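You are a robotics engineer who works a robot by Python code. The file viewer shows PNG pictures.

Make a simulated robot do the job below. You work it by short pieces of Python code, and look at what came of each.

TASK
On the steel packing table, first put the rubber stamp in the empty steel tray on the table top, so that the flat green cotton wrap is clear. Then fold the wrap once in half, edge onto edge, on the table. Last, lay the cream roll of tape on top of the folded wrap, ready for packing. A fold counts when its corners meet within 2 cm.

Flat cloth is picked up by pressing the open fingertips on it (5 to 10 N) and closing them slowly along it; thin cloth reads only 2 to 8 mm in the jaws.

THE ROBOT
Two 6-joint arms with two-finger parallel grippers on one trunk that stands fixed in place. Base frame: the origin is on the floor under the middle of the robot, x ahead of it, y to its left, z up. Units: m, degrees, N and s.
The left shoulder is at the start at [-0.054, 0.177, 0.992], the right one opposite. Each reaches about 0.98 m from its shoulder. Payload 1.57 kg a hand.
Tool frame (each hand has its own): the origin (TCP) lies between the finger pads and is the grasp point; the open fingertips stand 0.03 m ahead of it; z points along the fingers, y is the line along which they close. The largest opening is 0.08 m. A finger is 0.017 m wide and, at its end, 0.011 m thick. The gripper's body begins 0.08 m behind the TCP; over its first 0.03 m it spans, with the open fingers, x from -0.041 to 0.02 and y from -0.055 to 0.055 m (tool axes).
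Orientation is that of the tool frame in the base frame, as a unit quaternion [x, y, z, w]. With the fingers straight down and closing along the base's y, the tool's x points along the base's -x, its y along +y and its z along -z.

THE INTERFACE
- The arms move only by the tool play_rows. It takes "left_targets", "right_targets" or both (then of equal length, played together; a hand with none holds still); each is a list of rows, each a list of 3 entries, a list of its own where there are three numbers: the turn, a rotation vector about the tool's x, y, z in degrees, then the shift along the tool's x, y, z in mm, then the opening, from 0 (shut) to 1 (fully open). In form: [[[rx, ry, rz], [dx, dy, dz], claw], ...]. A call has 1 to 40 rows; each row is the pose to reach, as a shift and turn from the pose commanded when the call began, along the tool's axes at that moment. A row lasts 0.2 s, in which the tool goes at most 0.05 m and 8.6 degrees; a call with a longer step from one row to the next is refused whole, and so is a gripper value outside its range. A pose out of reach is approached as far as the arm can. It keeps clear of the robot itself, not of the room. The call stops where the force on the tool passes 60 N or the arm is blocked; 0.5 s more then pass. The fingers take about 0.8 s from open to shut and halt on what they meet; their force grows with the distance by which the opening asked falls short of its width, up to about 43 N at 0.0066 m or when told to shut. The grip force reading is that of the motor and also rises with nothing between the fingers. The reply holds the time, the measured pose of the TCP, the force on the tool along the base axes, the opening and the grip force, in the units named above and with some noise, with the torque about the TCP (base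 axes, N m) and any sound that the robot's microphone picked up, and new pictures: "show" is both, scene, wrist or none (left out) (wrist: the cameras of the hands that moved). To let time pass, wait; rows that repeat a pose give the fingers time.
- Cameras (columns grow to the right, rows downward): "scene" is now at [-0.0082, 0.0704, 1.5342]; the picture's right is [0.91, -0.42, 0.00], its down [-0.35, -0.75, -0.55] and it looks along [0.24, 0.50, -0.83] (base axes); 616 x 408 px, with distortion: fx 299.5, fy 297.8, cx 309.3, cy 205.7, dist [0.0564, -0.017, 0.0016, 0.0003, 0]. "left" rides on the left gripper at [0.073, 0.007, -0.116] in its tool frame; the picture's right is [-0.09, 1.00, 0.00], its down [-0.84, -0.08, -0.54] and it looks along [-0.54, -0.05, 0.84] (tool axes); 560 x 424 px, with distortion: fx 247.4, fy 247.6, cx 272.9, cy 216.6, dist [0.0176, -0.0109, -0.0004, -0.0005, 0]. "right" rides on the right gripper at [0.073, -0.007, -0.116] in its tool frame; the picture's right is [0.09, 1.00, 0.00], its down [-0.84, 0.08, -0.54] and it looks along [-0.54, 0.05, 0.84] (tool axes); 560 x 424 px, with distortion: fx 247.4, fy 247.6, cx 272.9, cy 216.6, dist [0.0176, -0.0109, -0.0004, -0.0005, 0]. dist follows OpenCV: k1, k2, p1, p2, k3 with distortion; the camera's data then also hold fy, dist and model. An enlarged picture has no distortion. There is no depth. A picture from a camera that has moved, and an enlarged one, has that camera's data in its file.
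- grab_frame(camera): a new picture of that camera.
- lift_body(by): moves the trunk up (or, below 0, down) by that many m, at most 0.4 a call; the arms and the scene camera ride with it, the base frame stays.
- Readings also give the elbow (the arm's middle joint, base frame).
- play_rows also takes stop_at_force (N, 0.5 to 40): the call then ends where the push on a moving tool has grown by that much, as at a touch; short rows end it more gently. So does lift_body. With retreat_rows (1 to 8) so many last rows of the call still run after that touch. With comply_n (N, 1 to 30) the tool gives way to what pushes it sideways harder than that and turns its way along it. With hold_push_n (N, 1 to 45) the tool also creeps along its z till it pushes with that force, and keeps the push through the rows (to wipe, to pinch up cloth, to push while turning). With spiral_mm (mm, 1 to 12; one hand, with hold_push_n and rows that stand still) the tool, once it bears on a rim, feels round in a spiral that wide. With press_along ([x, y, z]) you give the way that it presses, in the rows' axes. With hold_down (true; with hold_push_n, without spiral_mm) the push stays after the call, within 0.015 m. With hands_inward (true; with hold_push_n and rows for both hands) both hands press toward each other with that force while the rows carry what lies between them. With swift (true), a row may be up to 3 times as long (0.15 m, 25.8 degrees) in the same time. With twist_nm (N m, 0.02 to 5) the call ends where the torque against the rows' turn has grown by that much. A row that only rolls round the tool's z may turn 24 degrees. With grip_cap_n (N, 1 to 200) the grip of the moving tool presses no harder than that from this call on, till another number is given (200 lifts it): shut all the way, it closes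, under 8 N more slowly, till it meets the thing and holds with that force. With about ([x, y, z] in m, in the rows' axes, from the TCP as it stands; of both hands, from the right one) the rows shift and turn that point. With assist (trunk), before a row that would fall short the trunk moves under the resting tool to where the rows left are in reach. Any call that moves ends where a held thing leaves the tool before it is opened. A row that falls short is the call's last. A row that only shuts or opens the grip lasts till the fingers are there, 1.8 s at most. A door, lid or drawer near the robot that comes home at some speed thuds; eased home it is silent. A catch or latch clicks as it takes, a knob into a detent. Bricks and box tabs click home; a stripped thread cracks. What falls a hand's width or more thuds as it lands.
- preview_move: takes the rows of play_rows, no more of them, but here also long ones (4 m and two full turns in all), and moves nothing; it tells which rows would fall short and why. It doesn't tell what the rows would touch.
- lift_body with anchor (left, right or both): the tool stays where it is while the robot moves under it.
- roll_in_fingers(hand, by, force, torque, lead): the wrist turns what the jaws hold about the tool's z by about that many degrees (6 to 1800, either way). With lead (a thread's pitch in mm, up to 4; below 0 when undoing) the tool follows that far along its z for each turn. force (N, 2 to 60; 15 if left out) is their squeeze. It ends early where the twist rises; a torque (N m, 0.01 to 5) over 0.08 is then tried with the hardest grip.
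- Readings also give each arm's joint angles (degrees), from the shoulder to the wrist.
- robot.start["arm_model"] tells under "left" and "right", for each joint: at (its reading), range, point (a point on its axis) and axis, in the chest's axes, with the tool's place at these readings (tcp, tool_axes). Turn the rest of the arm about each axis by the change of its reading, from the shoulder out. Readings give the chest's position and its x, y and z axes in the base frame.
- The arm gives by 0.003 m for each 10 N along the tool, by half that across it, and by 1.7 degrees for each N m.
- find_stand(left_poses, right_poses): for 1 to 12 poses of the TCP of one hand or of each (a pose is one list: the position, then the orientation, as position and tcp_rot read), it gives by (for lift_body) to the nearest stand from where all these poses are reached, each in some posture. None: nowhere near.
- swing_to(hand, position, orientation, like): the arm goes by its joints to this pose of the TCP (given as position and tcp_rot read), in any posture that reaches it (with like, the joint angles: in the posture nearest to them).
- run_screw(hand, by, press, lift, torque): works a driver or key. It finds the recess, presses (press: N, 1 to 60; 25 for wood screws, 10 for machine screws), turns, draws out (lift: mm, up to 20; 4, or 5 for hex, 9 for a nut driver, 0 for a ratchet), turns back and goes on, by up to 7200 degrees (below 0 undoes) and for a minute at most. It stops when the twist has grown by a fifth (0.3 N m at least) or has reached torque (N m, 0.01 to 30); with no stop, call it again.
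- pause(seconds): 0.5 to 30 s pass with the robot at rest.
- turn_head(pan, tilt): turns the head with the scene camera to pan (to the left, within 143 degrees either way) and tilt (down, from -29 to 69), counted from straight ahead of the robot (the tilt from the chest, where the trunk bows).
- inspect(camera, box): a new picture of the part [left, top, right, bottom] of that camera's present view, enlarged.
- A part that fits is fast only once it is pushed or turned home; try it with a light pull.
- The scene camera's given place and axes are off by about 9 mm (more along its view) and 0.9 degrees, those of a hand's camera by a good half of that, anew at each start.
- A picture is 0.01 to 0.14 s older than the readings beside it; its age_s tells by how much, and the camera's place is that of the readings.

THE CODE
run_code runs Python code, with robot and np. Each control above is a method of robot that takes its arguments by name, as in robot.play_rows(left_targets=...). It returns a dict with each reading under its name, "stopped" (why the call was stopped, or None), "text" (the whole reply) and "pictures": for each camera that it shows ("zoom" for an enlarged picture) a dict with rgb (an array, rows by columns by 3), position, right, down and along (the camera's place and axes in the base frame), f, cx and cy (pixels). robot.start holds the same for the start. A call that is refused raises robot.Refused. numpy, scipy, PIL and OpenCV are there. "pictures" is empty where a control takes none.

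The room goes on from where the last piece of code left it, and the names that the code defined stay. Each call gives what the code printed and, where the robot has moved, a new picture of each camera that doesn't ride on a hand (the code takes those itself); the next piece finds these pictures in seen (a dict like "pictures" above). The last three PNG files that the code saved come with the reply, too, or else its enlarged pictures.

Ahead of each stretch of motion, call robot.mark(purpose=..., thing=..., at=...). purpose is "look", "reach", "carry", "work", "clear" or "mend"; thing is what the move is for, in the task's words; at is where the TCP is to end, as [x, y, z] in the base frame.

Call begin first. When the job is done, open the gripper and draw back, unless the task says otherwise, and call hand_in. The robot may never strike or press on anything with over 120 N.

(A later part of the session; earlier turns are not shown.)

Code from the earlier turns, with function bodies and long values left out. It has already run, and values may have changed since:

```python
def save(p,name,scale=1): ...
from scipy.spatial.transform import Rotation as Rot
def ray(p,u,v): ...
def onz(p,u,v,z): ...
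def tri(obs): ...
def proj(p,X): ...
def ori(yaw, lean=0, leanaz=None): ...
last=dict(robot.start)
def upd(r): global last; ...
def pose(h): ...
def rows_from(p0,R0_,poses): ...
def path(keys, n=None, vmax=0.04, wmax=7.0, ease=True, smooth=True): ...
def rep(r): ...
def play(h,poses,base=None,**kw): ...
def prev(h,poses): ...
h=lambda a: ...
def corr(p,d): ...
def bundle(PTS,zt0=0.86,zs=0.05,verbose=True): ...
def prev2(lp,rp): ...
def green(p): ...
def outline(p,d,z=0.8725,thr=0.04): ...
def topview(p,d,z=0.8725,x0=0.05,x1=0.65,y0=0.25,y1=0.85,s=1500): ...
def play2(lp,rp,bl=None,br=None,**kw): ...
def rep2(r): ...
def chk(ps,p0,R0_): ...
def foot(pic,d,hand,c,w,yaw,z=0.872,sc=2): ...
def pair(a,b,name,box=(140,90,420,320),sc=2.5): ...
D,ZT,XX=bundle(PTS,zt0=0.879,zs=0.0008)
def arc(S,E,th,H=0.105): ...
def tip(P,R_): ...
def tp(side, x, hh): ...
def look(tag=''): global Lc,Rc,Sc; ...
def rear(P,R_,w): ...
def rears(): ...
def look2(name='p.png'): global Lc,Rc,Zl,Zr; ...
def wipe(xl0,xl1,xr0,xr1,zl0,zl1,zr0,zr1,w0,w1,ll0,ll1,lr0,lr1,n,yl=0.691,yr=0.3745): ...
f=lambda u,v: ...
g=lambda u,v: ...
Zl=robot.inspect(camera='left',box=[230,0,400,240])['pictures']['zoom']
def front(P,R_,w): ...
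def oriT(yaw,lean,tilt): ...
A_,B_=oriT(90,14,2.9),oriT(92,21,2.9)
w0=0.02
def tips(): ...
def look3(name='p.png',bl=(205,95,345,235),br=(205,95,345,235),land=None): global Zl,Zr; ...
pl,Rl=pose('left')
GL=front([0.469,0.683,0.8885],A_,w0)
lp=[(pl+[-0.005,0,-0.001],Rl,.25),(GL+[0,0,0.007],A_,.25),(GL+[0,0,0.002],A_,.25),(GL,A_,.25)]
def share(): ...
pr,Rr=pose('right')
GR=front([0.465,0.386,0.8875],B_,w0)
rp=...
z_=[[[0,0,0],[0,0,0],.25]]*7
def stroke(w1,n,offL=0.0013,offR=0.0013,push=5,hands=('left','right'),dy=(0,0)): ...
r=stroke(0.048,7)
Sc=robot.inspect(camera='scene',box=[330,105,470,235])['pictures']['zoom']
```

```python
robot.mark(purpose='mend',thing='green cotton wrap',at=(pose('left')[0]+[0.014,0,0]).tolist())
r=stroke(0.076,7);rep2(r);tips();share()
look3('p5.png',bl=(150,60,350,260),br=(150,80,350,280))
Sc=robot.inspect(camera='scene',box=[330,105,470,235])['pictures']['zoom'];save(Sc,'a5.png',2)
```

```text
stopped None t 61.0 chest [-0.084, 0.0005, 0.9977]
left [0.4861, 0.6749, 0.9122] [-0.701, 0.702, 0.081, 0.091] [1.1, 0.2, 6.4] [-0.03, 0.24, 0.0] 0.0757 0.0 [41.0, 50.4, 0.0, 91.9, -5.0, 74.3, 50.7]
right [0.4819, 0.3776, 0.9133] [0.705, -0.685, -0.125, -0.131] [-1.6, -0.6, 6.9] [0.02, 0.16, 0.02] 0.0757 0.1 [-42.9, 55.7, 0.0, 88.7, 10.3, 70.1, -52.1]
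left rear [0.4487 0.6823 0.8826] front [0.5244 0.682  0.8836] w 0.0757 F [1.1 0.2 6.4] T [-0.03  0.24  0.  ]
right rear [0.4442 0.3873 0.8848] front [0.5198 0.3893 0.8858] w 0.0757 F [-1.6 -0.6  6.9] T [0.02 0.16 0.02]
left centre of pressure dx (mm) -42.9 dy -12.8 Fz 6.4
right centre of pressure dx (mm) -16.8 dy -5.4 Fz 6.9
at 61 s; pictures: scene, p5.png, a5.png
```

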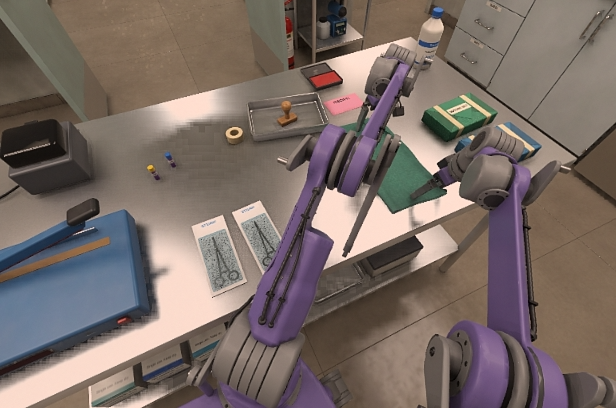

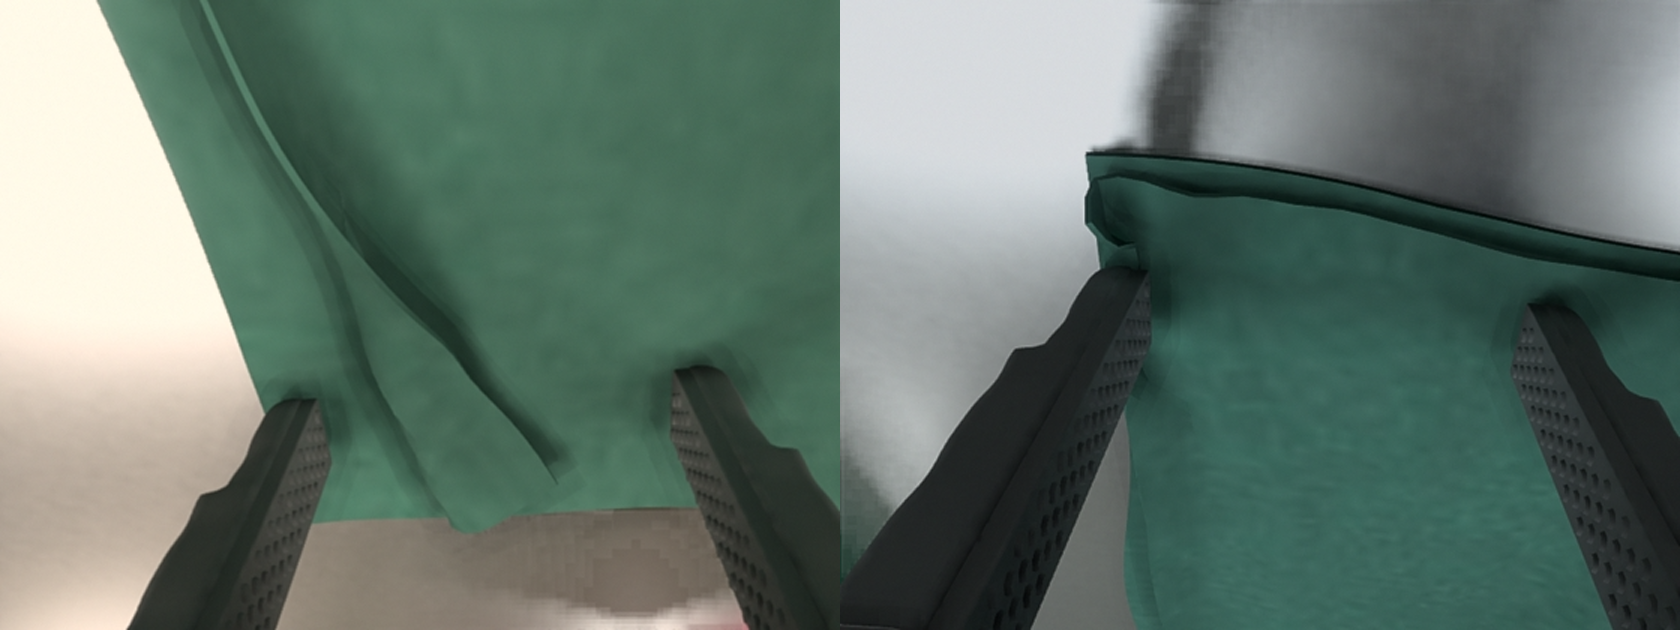

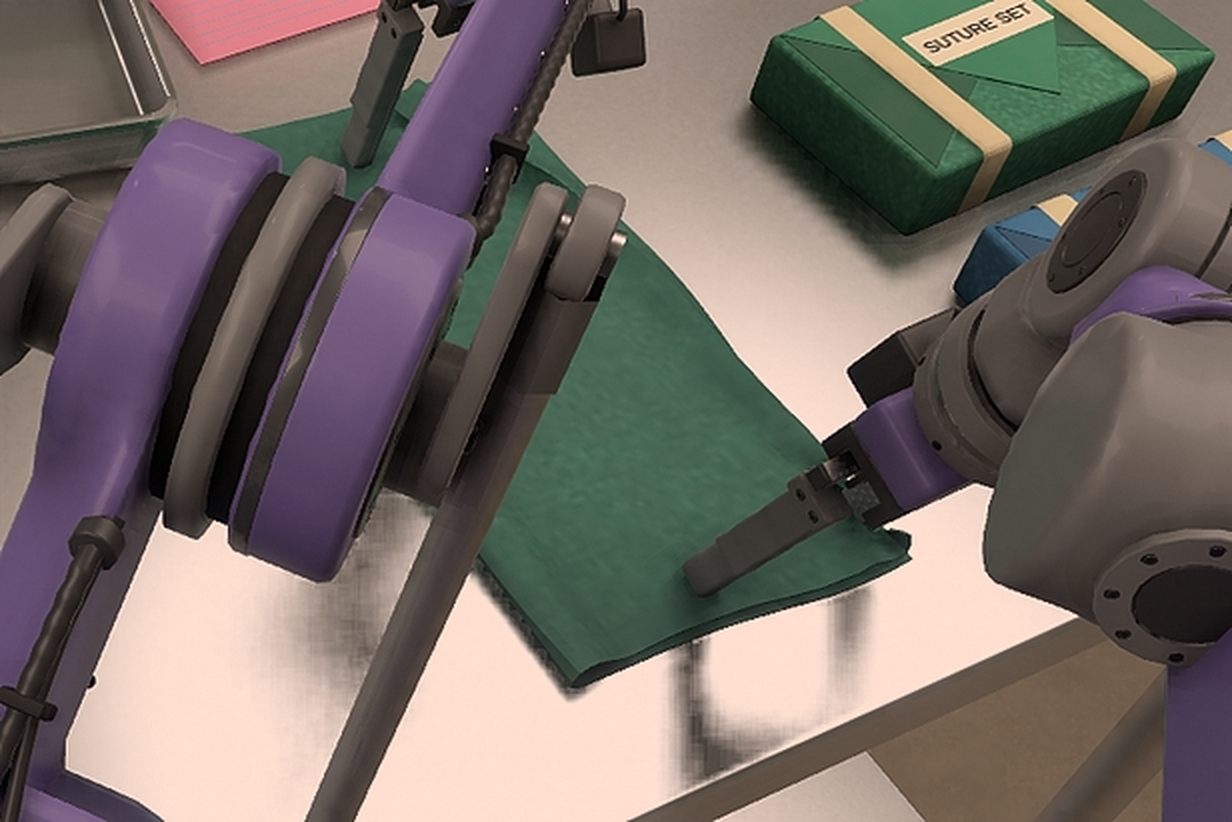

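```python
Lc=robot.grab_frame(camera='left')['pictures']['left'];save(Lc,'l6.png',2)
zb=robot.inspect(camera='right',box=[190,110,280,220])['pictures']['zoom'];save(zb,'b6.png',2)
zd=robot.inspect(camera='scene',box=[415,170,445,196])['pictures']['zoom'];save(zd,'d6.png',2)
ql=corr(Zl,D['l'])
for name,px,z in (('tail corner',(557,485),0.888),('edge',(440,340),0.892),('edge',(320,205),0.897),('edge',(205,0),0.897),('fold end',(470,530),0.889),('fold',(375,380),0.885),('fold',(300,215),0.885),('lower edge',(265,412),0.8803),('lower edge',(98,0),0.8803)):
    print(name,onz(ql,px[0]/1.5,px[1]/1.5,z))
```

```text
tail corner [0.4752 0.7002 0.888 ]
edge [0.4959 0.6548 0.892 ]
edge [0.5103 0.6244 0.897 ]
edge [0.5182 0.5958 0.897 ]
fold end [0.4967 0.7128 0.889 ]
fold [0.5116 0.6683 0.885 ]
fold [0.5173 0.6316 0.885 ]
lower edge [0.5387 0.6784 0.8803]
lower edge [0.5394 0.5981 0.8803]
at 61 s; pictures: l6.png, b6.png, d6.png
```

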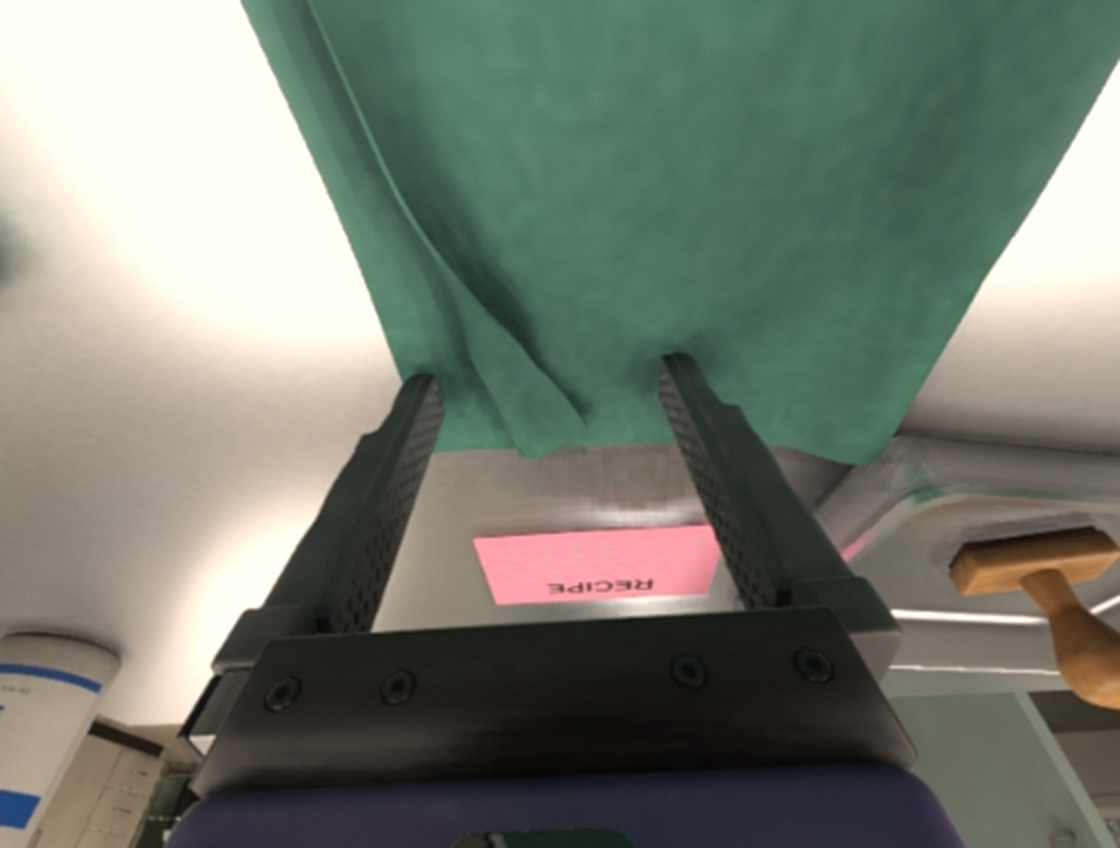

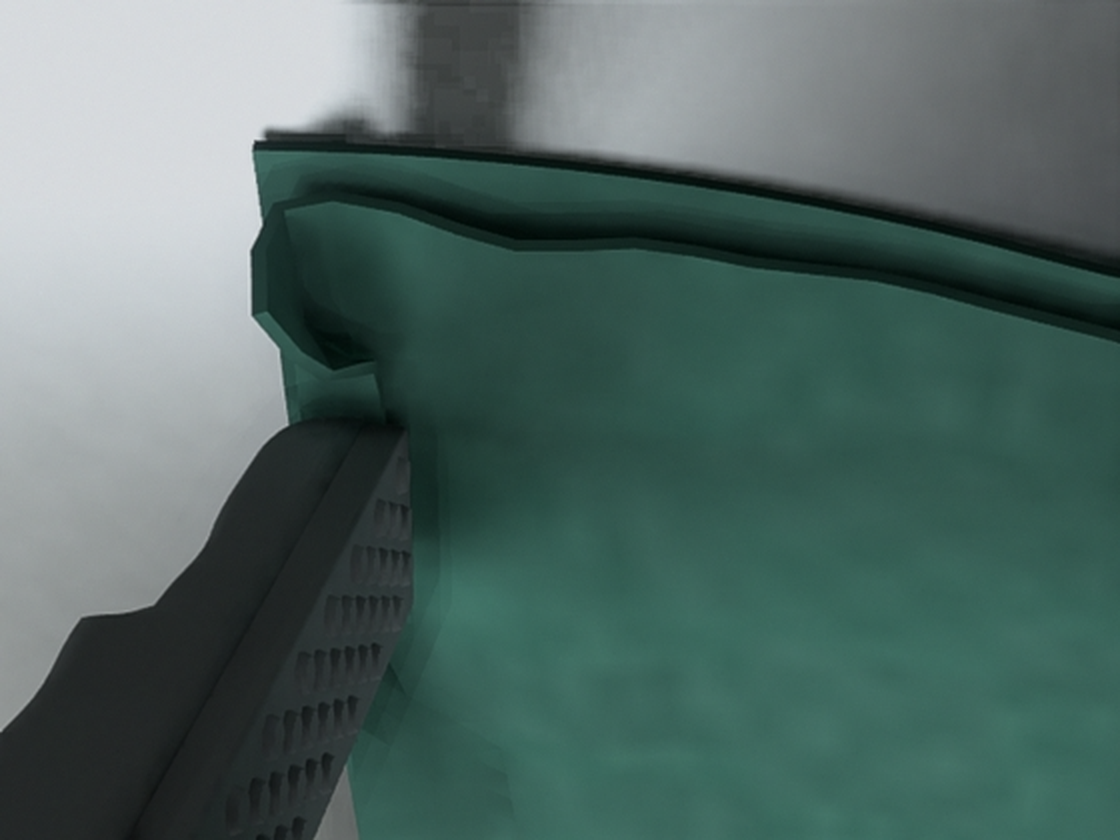

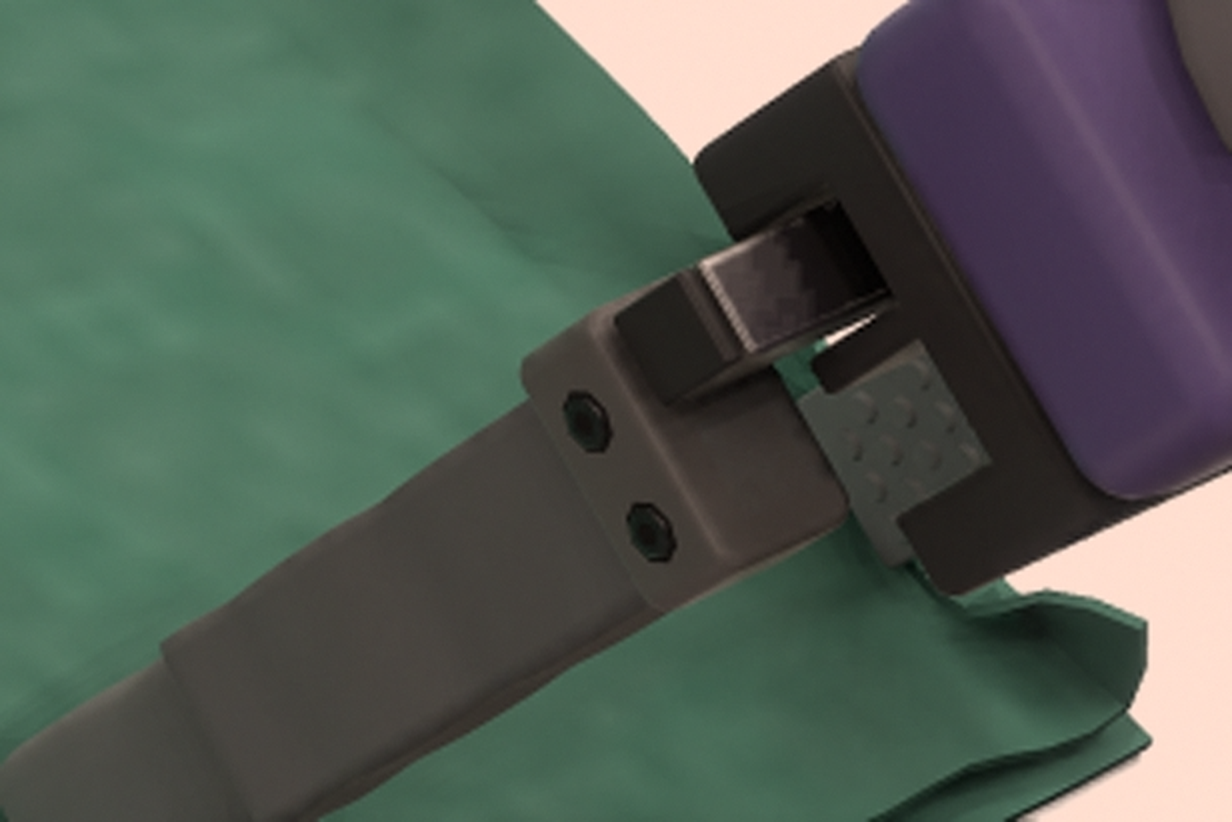

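```python
pl,Rl=pose('left');pr,Rr=pose('right')
for le in (15,18,21,24):
    A_=oriT(97,le,1.0)
    t=prev('left',[(front([0.538,0.708,0.885],A_,0.078),A_,.97),(front([0.538,0.708,0.905],A_,0.078),A_,.97)]);print(le,t[:100])
    if t.startswith('every'): break
LE=le;A_=oriT(97,LE,2.0)
HL=front([0.477,0.699,0.907],A_,w0)
robot.mark(purpose='mend',thing='green cotton wrap',at=HL.tolist())
lp=[(pl+[0,0,0.008],Rl,.945),(pl+[0,0,0.022],Rl,.945),(pl+[0,0,0.033],Rl,.9)]+path([(pl+[0,0,0.033],Rl,.9),(HL+[0.006,-0.005,0.008],A_,0.3),(HL,A_,0.25)],n=5)
rp=[(pr+np.array([0.002,-0.004,0.035])*k,Rr,.945) for k in (0.15,0.4,0.7,0.9,1,1,1,1)]
r=play2(lp,rp);rep2(r);tips()
look3('p7.png',bl=(200,110,340,250),br=(170,60,350,240),land=0.886)
Sc=robot.inspect(camera='scene',box=[330,105,470,235])['pictures']['zoom'];save(Sc,'a7.png',2)
```

```text
15 every row is in reach
stopped None t 63.4 chest [-0.083, 0.0006, 0.9962]
left [0.4682, 0.6914, 0.9355] [0.741, -0.658, -0.085, -0.101] [0.1, -0.8, -0.1] [0.01, 0.01, 0.04] 0.0205 0.2 [42.8, 48.2, 0.0, 90.3, -5.7, 73.5, 56.0]
right [0.4842, 0.3742, 0.9461] [0.706, -0.685, -0.122, -0.131] [0.2, -0.3, 0.7] [0.03, -0.01, 0.0] 0.0758 0.0 [-42.9, 54.7, 0.0, 83.7, 10.1, 69.9, -52.1]
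left rear [0.4582 0.6981 0.9062] front [0.4786 0.7004 0.9069] w 0.0205 F [ 0.1 -0.8 -0.1] T [0.01 0.01 0.04]
right rear [0.4465 0.3837 0.9173] front [0.5223 0.3858 0.9187] w 0.0758 F [ 0.2 -0.3  0.7] T [ 0.03 -0.01  0.  ]
at 63 s; pictures: scene, p7.png, a7.png
```

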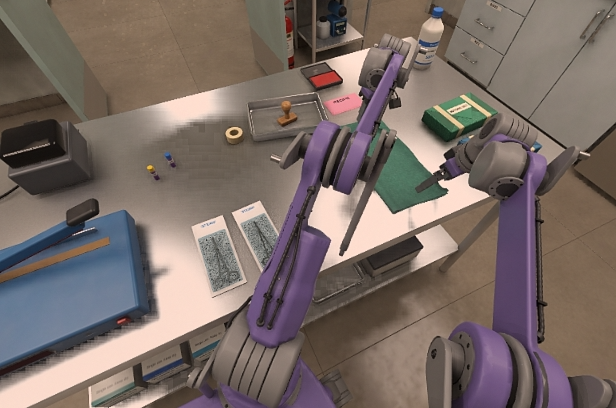

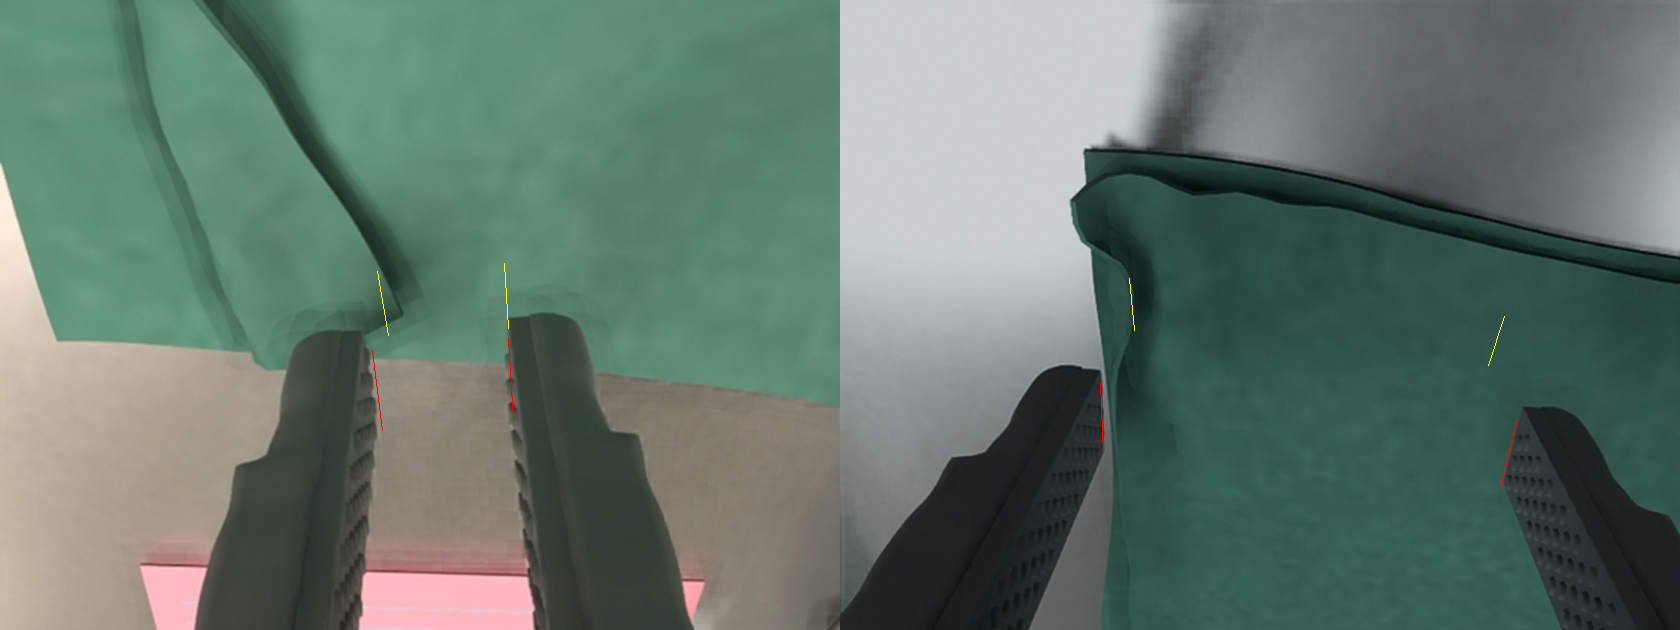

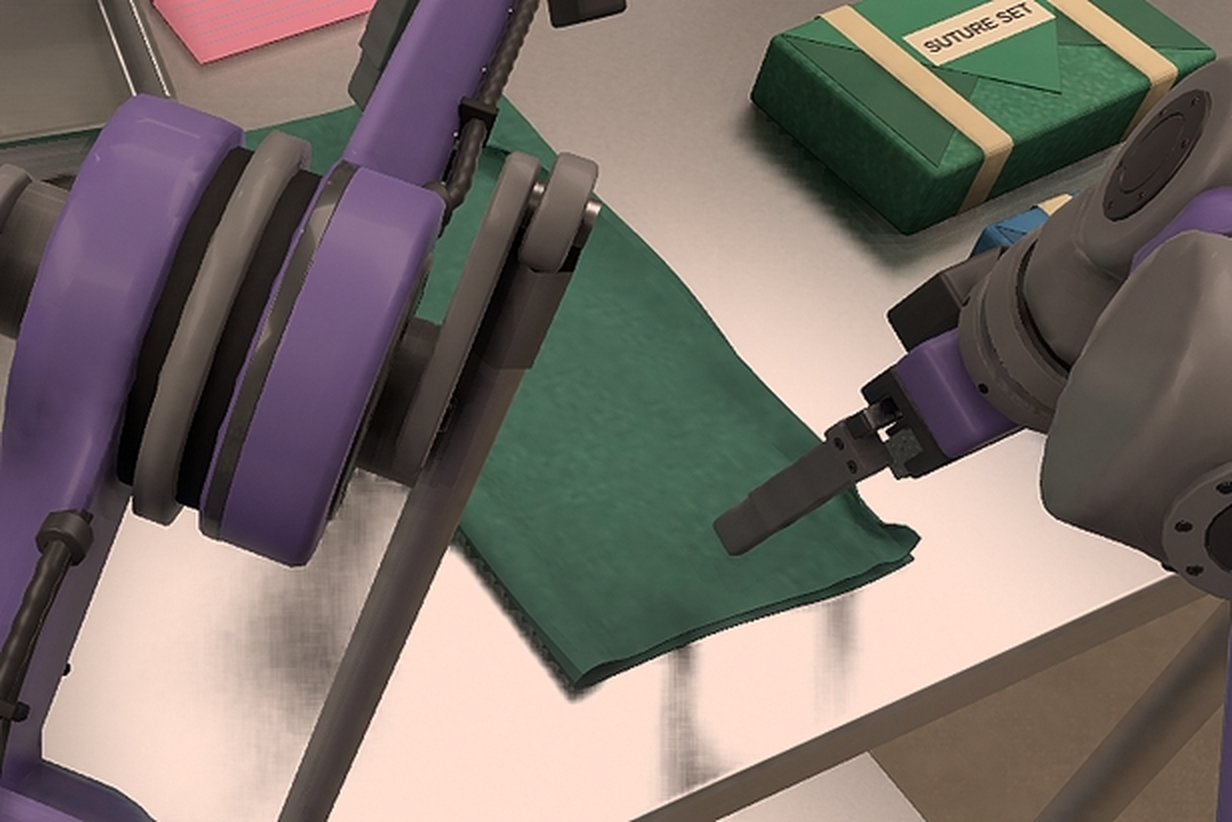

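```python
pl,Rl=pose('left')
GL=pl+[0.0015,-0.0015,-0.0185]
robot.mark(purpose='mend',thing='green cotton wrap',at=(GL+[0.028,0.004,-0.003]).tolist())
r=play('left',[(pl+(GL-pl)*k,Rl,.256) for k in (0.3,0.75,1)])
r=upd(robot.play_rows(left_targets=[[[0,0,0],[0,0,0],.256]]*6,hold_push_n=6));tips();share()
def strokeL(w1,n,off=0.0007,push=6):
    p,R_=pose('left');wa=last['left_gripper_width'];P=p+R_.apply([0,wa/2,0.03]);c=np.cos(np.radians(LE))
    t0=np.degrees(np.arcsin(-R_.as_matrix()[2,1]/c));ps=[]
    for i in range(1,n+1):
        w=wa+(w1-wa)*i/n;wc=wa+(w1-wa)*min(1,(i+0.5)/n)
        if i==n-1: wc=wa+(w1-wa)*(n-0.8)/n
        t1=np.degrees(np.arcsin(off/(w+0.006)))
        Rn=R_*Rot.from_euler('x',(t1-t0)*min(1,i/2),degrees=True)
        ps.append((rear(P,Rn,w),Rn,wc/.08))
    return play('left',ps,hold_push_n=push)
r=strokeL(0.052,8);rep2(r);tips();share()
zb=robot.inspect(camera='left',box=[170,90,350,250])['pictures']['zoom'];save(zb,'b8.png',2)
```

```text
left rear [0.4581 0.6968 0.8829] front [0.4784 0.6992 0.8836] w 0.0205 F [-1.1 -0.9  4.9] T [0.01 0.06 0.03]
right rear [0.4462 0.3834 0.9174] front [0.522  0.3855 0.9188] w 0.0758 F [0.5 0.8 0. ] T [ 0.02 -0.01 -0.02]
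left centre of pressure dx (mm) -5.9 dy -0.4 Fz 4.9
code46:13: RuntimeWarning: divide by zero encountered in scalar divide
  T2=Tq-np.cross(c,F);print(s,'centre of pressure dx (mm)',round(-T2[1]/F[2]*1000,1),'dy',round(T2[0]/F[2]*1000,1),'Fz',F[2])
right centre of pressure dx (mm) -inf dy -inf Fz 0.0
stopped None t 67.6 chest [-0.0834, 0.0001, 0.9961]
left [0.4832, 0.6934, 0.9137] [0.741, -0.659, -0.094, -0.09] [-1.2, -0.5, 6.0] [0.03, -0.05, 0.0] 0.0511 0.0 [41.6, 53.7, 0.0, 89.1, -6.9, 75.0, 57.2]
right [0.4837, 0.3737, 0.9464] [0.706, -0.685, -0.124, -0.131] [0.2, 0.1, 0.8] [0.01, 0.0, 0.05] 0.0758 0.0 [-42.9, 54.7, 0.0, 83.7, 10.1, 69.9, -52.1]
left rear [0.4572 0.6982 0.8845] front [0.508  0.7041 0.885 ] w 0.0511 F [-1.2 -0.5  6. ] T [ 0.03 -0.05  0.  ]
right rear [0.446  0.3833 0.9178] front [0.5217 0.3854 0.9189] w 0.0758 F [0.2 0.1 0.8] T [0.01 0.   0.05]
left centre of pressure dx (mm) 14.8 dy -0.3 Fz 6.0
right centre of pressure dx (mm) -7.1 dy -1.6 Fz 0.8
at 68 s; pictures: scene, b8.png
```

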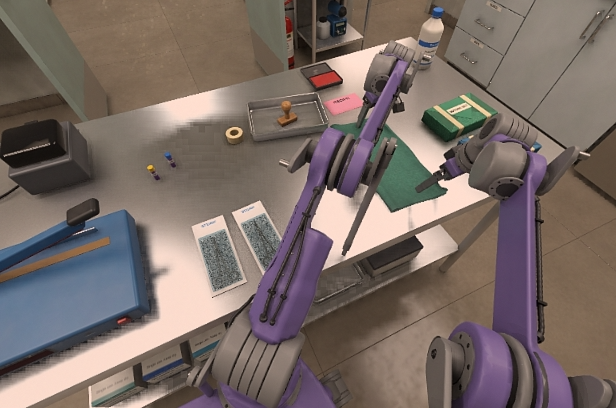

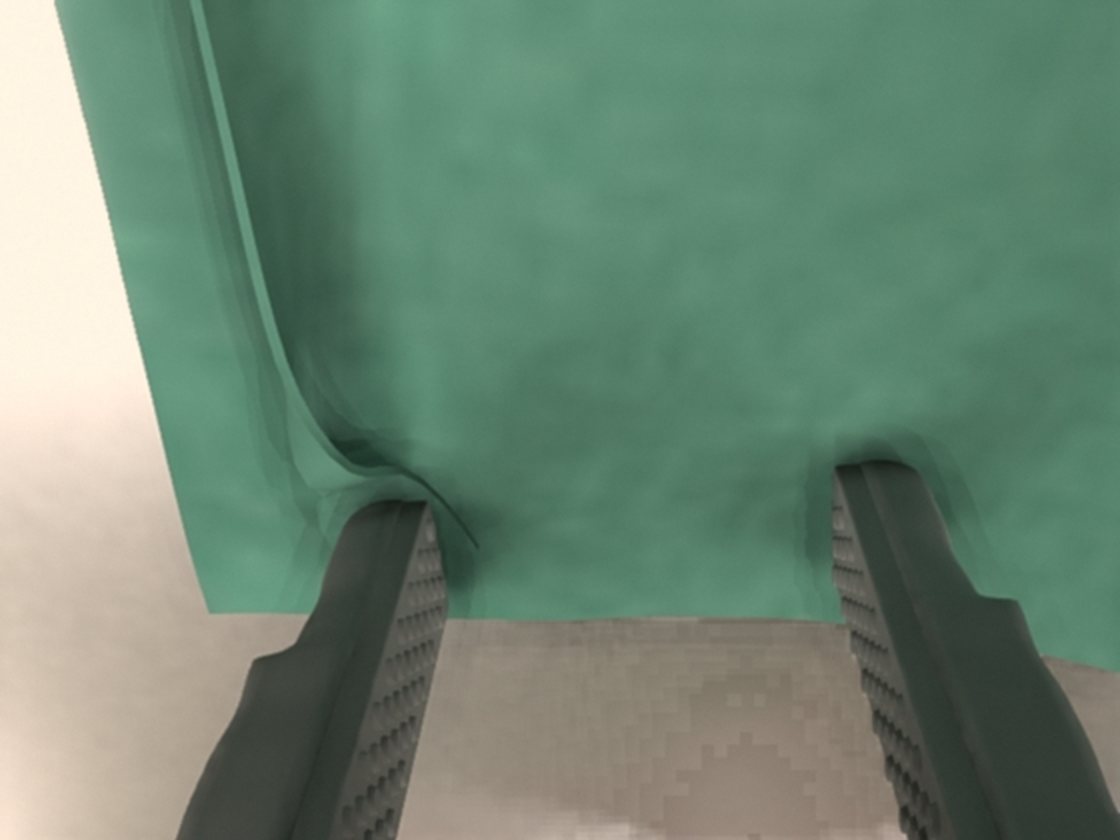

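```python
qb=corr(zb,D['l']);print('B',onz(qb,*g(209,612),0.8803),'tip',onz(qb,*g(478,548),0.886),'fold',onz(qb,*g(318,560),0.886))
r=strokeL(0.067,4,off=0.0011);tips()
zb=robot.inspect(camera='left',box=[160,90,340,250])['pictures']['zoom'];save(zb,'b9.png',2)
qb=corr(zb,D['l'])
```

```text
B [0.5439 0.718  0.8803] tip [0.5045 0.6999 0.886 ] fold [0.5254 0.7024 0.886 ]
left rear [0.4582 0.6972 0.8828] front [0.5246 0.7049 0.8835] w 0.0669 F [-0.6 -0.4  6.1] T [ 0.    0.07 -0.04]
right rear [0.4461 0.3835 0.9176] front [0.5218 0.3855 0.9191] w 0.0758 F [0.2 0.4 0.4] T [ 0.    0.01 -0.01]
at 69 s; pictures: scene, b9.png
```

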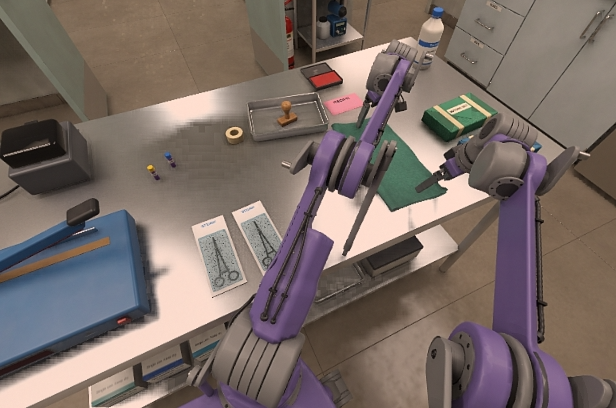

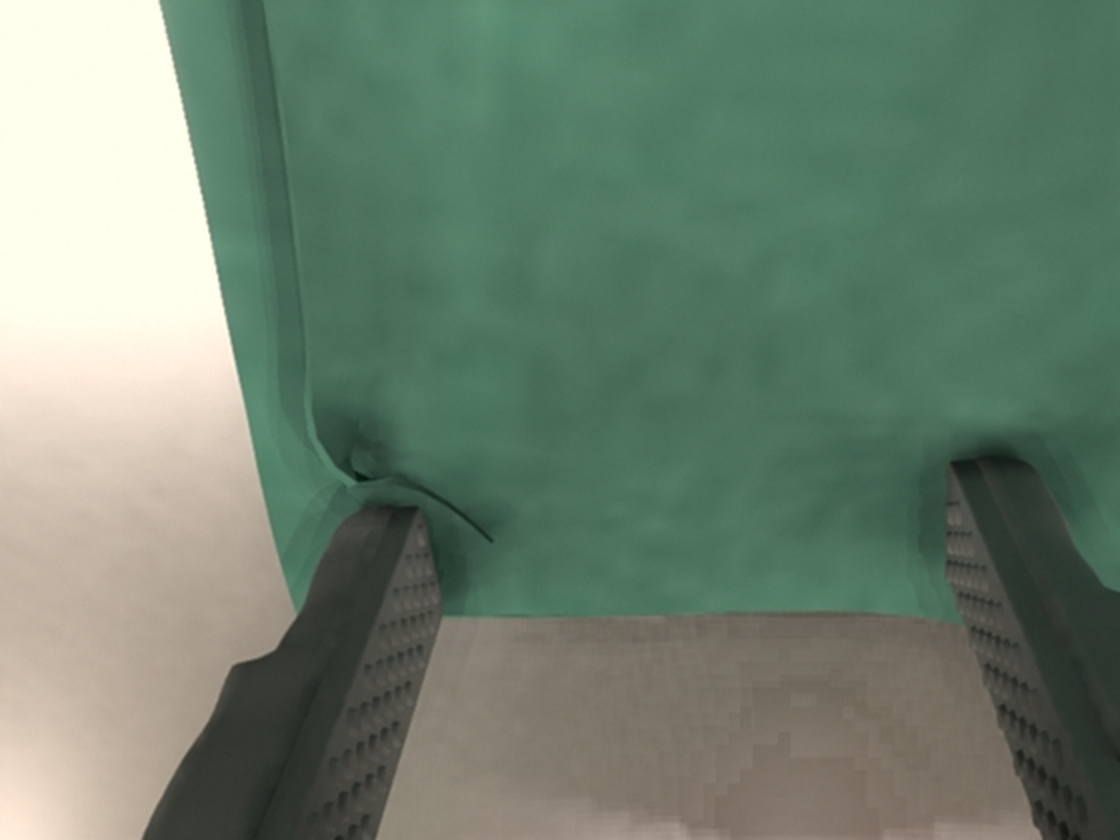

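```python
pl,Rl=pose('left');wl=last['left_gripper_width']
robot.mark(purpose='clear',thing='green cotton wrap',at=(pl+[0.008,0.002,0.03]).tolist())
ps=[(pl+d,Rl,wl/.08) for d in ([0,0,0.004],[0.003,0.002,0.008],[0.007,0.004,0.015],[0.008,0.003,0.024],[0.008,0.002,0.03])]
print(prev('left',ps))
r=play('left',ps);tips()
zb=robot.inspect(camera='left',box=[170,90,330,230])['pictures']['zoom'];save(zb,'b10.png',2)
Sc=robot.inspect(camera='scene',box=[330,105,470,235])['pictures']['zoom'];save(Sc,'a10.png',2)
```

```text
every row is in reach
left rear [0.4686 0.6998 0.911 ] front [0.5353 0.7076 0.9122] w 0.0672 F [ 0.2 -0.7  0.5] T [-0.03  0.01 -0.01]
right rear [0.4466 0.3838 0.9173] front [0.5223 0.3858 0.9188] w 0.0758 F [ 0.4 -0.3 -0.5] T [0. 0. 0.]
at 70 s; pictures: scene, b10.png, a10.png
```

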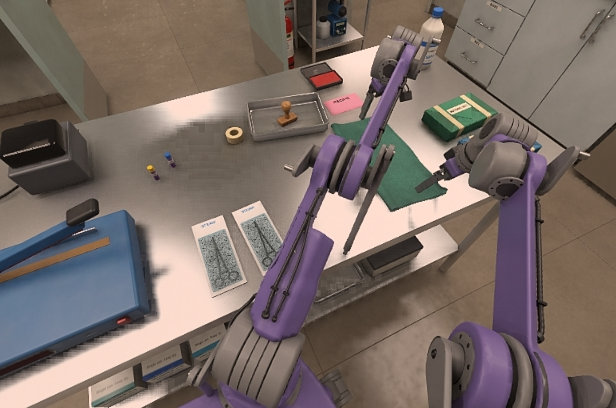

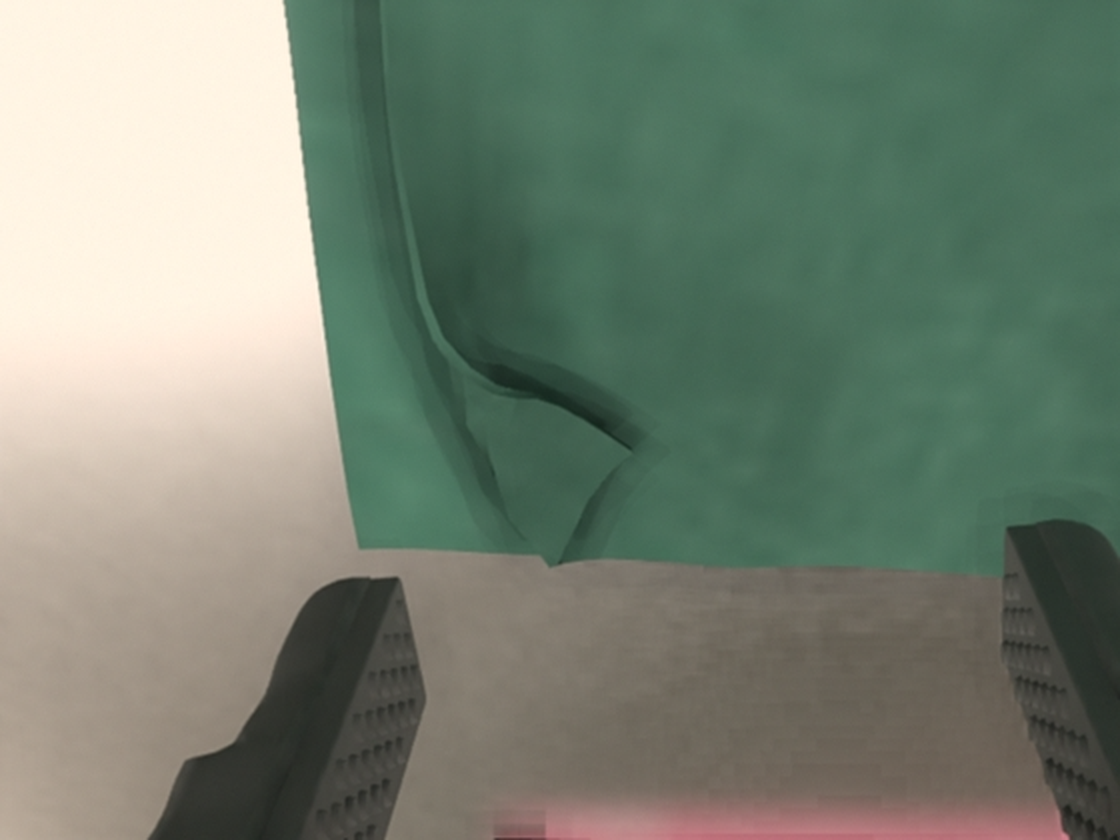

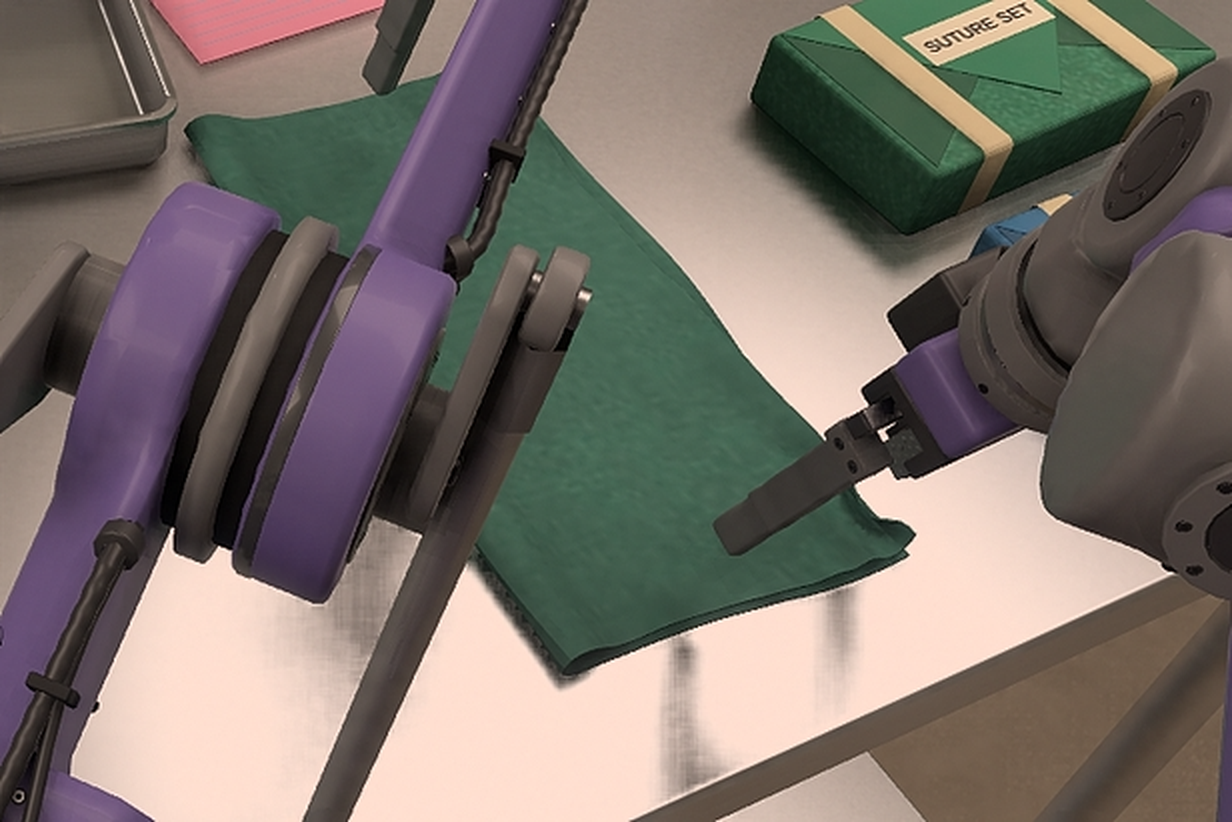

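```python
qb=corr(zb,D['l'])
print('B',onz(qb,*g(358,548),0.8803))
for z in (0.884,0.888,0.892,0.896):
    print(z,'tip',onz(qb,*g(633,450),z),'mid',onz(qb,*g(530,395),z),'knee',onz(qb,*g(440,345),z),'fold end',onz(qb,*g(553,566),z),'fold',onz(qb,*g(470,430),z))
Rc=robot.grab_frame(camera='right')['pictures']['right'];save(Rc,'r11.png',2)
print(proj(corr(Rc,D['r']),[[0.515,0.70,0.888],[0.545,0.72,0.88]]))
u,v=proj(corr(Rc,D['r']),[[0.52,0.70,0.888]])[0]
zr=robot.inspect(camera='right',box=[int(u-40),int(v-35),int(u+40),int(v+25)])['pictures']['zoom'];save(zr,'zr11.png',2)
```

```text
B [0.5472 0.7188 0.8803]
0.884 tip [0.5099 0.6994 0.884 ] mid [0.5222 0.6916 0.884 ] knee [0.5324 0.685  0.884 ] fold end [0.5206 0.7183 0.884 ] fold [0.5299 0.6968 0.884 ]
0.888 tip [0.5098 0.6965 0.888 ] mid [0.5218 0.689  0.888 ] knee [0.5317 0.6825 0.888 ] fold end [0.5203 0.715  0.888 ] fold [0.5293 0.694  0.888 ]
0.892 tip [0.5097 0.6936 0.892 ] mid [0.5214 0.6863 0.892 ] knee [0.5311 0.68   0.892 ] fold end [0.5199 0.7116 0.892 ] fold [0.5287 0.6912 0.892 ]
0.896 tip [0.5096 0.6908 0.896 ] mid [0.521  0.6836 0.896 ] knee [0.5304 0.6775 0.896 ] fold end [0.5195 0.7082 0.896 ] fold [0.5281 0.6884 0.896 ]
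[[236.0712 295.2662]
 [220.1466 293.1269]]
at 70 s; pictures: r11.png, zr11.png
```

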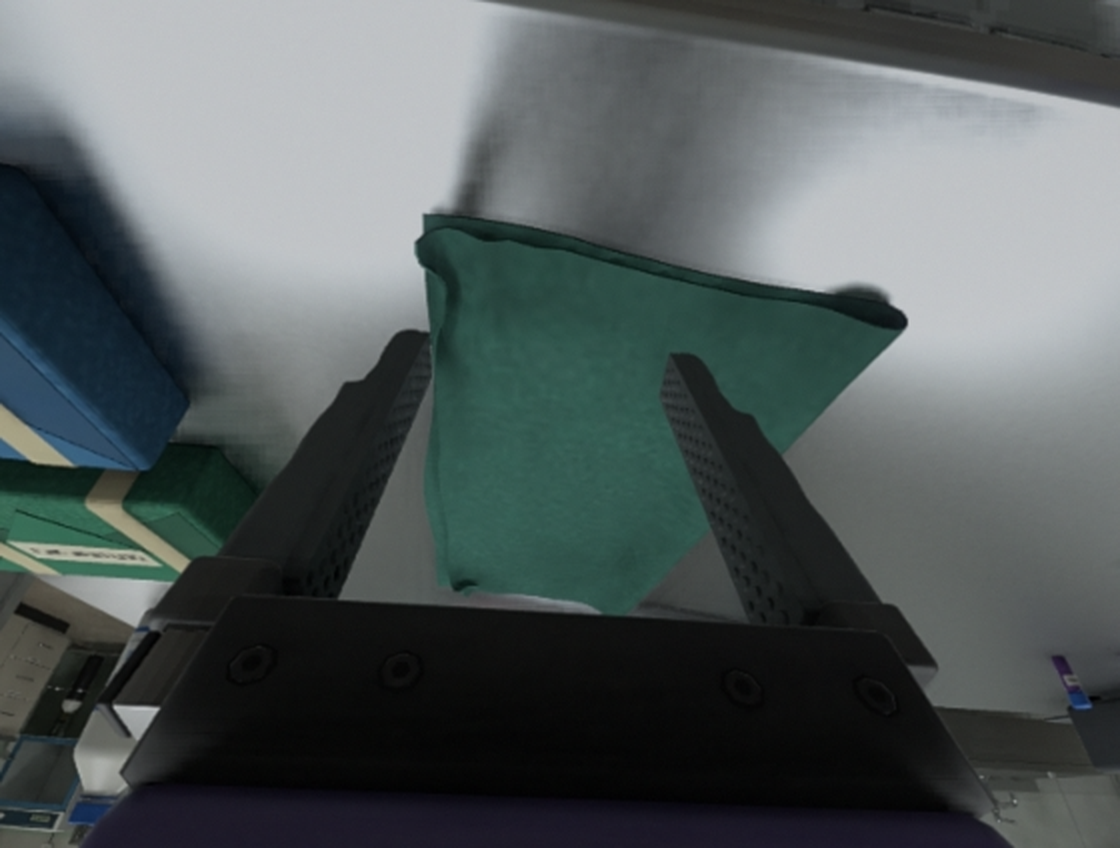

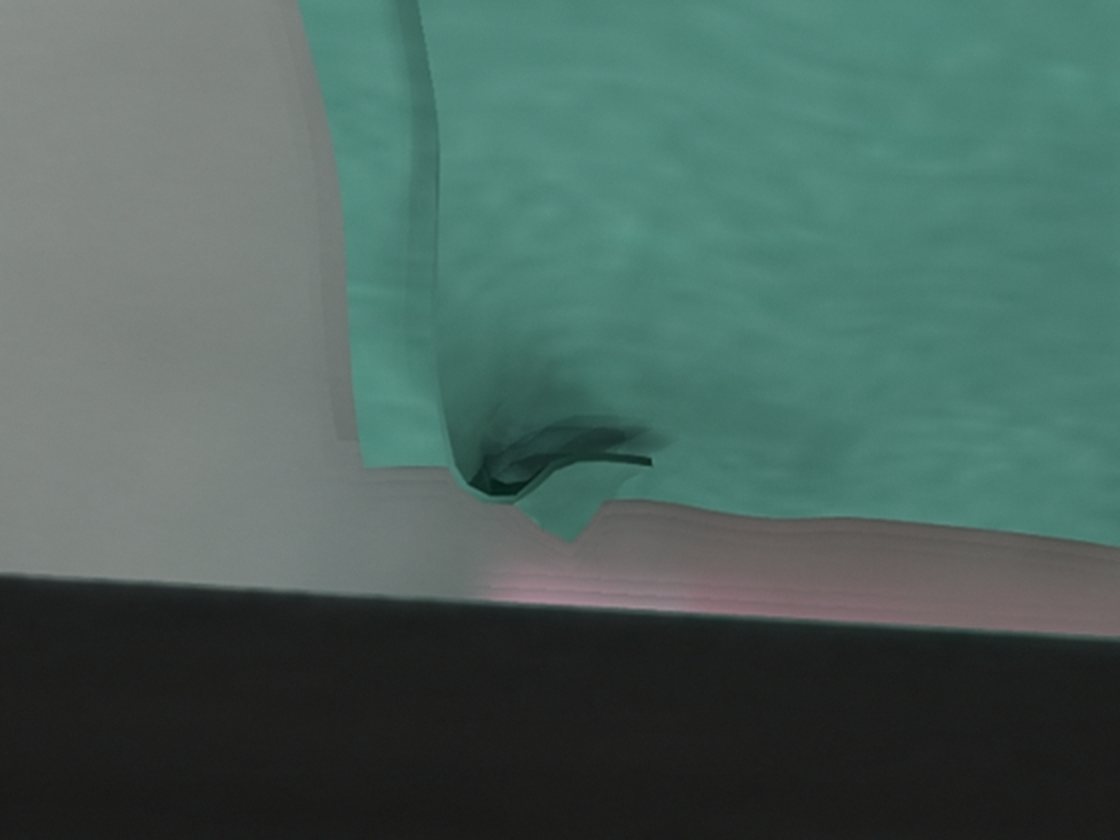

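```python
qz=corr(zr,D['r'])
for n,a,b in (('B',(358,548),(364,467)),('tip',(633,450),(652,463)),('mid',(530,395),(535,480)),('knee',(455,362),(485,497)),('fold end',(553,566),(571,543))):
    print(n,tri([(qb,*g(*a)),(qz,*g(*b))]))
for yaw,le,az in ((115,12,45),(115,16,45),(115,20,45),(115,20,80),(120,24,100),(120,28,110)):
    Rq=ori(yaw,le,az)
    print(yaw,le,az,Rq.as_matrix()[2],prev('left',[(rear(P,Rq,0.03),Rq,.375) for P in ([0.505,0.685,0.886],[0.545,0.715,0.886],[0.545,0.715,0.91])])[:90])
```

```text
B (array([0.5469, 0.7181, 0.8811]), [0.0001, 0.0001])
tip (array([0.5097, 0.6997, 0.8836]), [0.0002, 0.0002])
mid (array([0.5221, 0.6868, 0.8912]), [0.0006, 0.0006])
knee (array([0.5282, 0.6794, 0.8963]), [0.0007, 0.0007])
fold end (array([0.5195, 0.7132, 0.8901]), [0.0006, 0.0006])
115 12 45 [-0.0711 -0.1954 -0.9781] left hand would fall short: row 2, 3 (row 2: the arm is stretched; short by 0.025 m and 0.
115 16 45 [-0.0943 -0.259  -0.9613] left hand would fall short: row 2, 3 (row 2: the arm is stretched; short by 0.007 m and 0.
115 20 45 [-0.117  -0.3214 -0.9397] every row is in reach
115 20 80 [-0.2802 -0.1962 -0.9397] left hand would fall short: row 2, 3 (row 2: the arm is stretched; short by 0.009 m and 0.
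120 24 100 [-0.3822 -0.1391 -0.9135] left hand would fall short: row 2, 3 (row 2: the arm is stretched; short by 0.025 m and 0.
120 28 110 [-0.4623 -0.0815 -0.8829] left hand would fall short: row 2, 3 (row 2: the arm is stretched; short by 0.035 m and 0.
at 70 s; pictures: scene
```

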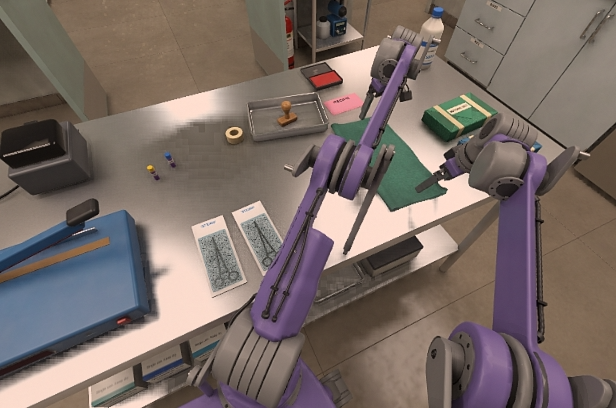

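```python
wq=0.032
for le in (17,19,21,23):
    Rq=ori(133,le,45)
    t=prev('left',[(rear(P,Rq,wq),Rq,wq/.08) for P in ([0.511,0.682,0.905],[0.511,0.682,0.886],[0.539,0.712,0.886],[0.539,0.712,0.895])]);print(le,t[:90])
    if t.startswith('every'): break
pl,Rl=pose('left');wl=last['left_gripper_width']
H1=rear([0.509,0.680,0.912],Rq,wq);H2=rear([0.509,0.680,0.890],Rq,wq)
robot.mark(purpose='mend',thing='green cotton wrap',at=rear([0.539,0.712,0.887],Rq,wq).tolist())
ps=path([(pl,Rl,wl/.08),(H1,Rq,wq/.08)],n=8)+[(H1+(H2-H1)*k,Rq,wq/.08) for k in (0.35,0.8,1)]
print(prev('left',ps),chk(ps,pl,Rl))
print(min(min((p+R_.apply([0,s*c*0.04,0.03]))[2] for s in (-1,1)) for p,R_,c in ps[:8]))
r=play('left',ps);tips()
r=upd(robot.play_rows(left_targets=[[[0,0,0],[0,0,0],wq/.08]]*6,hold_push_n=3));tips()
zb=robot.inspect(camera='left',box=[205,130,345,250])['pictures']['zoom'];save(zb,'b12.png',2)
zr=robot.inspect(camera='right',box=[int(u-40),int(v-35),int(u+40),int(v+25)])['pictures']['zoom'];save(zr,'zr12.png',2)
```

```text
17 every row is in reach
every row is in reach (np.float64(0.00990000000000002), np.float64(6.6542844619568955))
0.9094627400997207
left rear [0.5088 0.6791 0.8911] front [0.5308 0.6994 0.9001] w 0.0312 F [-1.   1.2  0.1] T [0.01 0.02 0.  ]
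right rear [0.4465 0.3838 0.9173] front [0.5222 0.3858 0.9188] w 0.0758 F [-0.6  0.2  0.4] T [-0.02  0.   -0.03]
left rear [0.5099 0.6814 0.8849] front [0.5321 0.7019 0.894 ] w 0.0315 F [-0.1  0.2  0.6] T [-0.03  0.03 -0.01]
right rear [0.4464 0.3837 0.9174] front [0.5221 0.3857 0.9189] w 0.0758 F [-0.2 -0.1  0.2] T [-0.03  0.02  0.  ]
at 75 s; pictures: scene, b12.png, zr12.png
```

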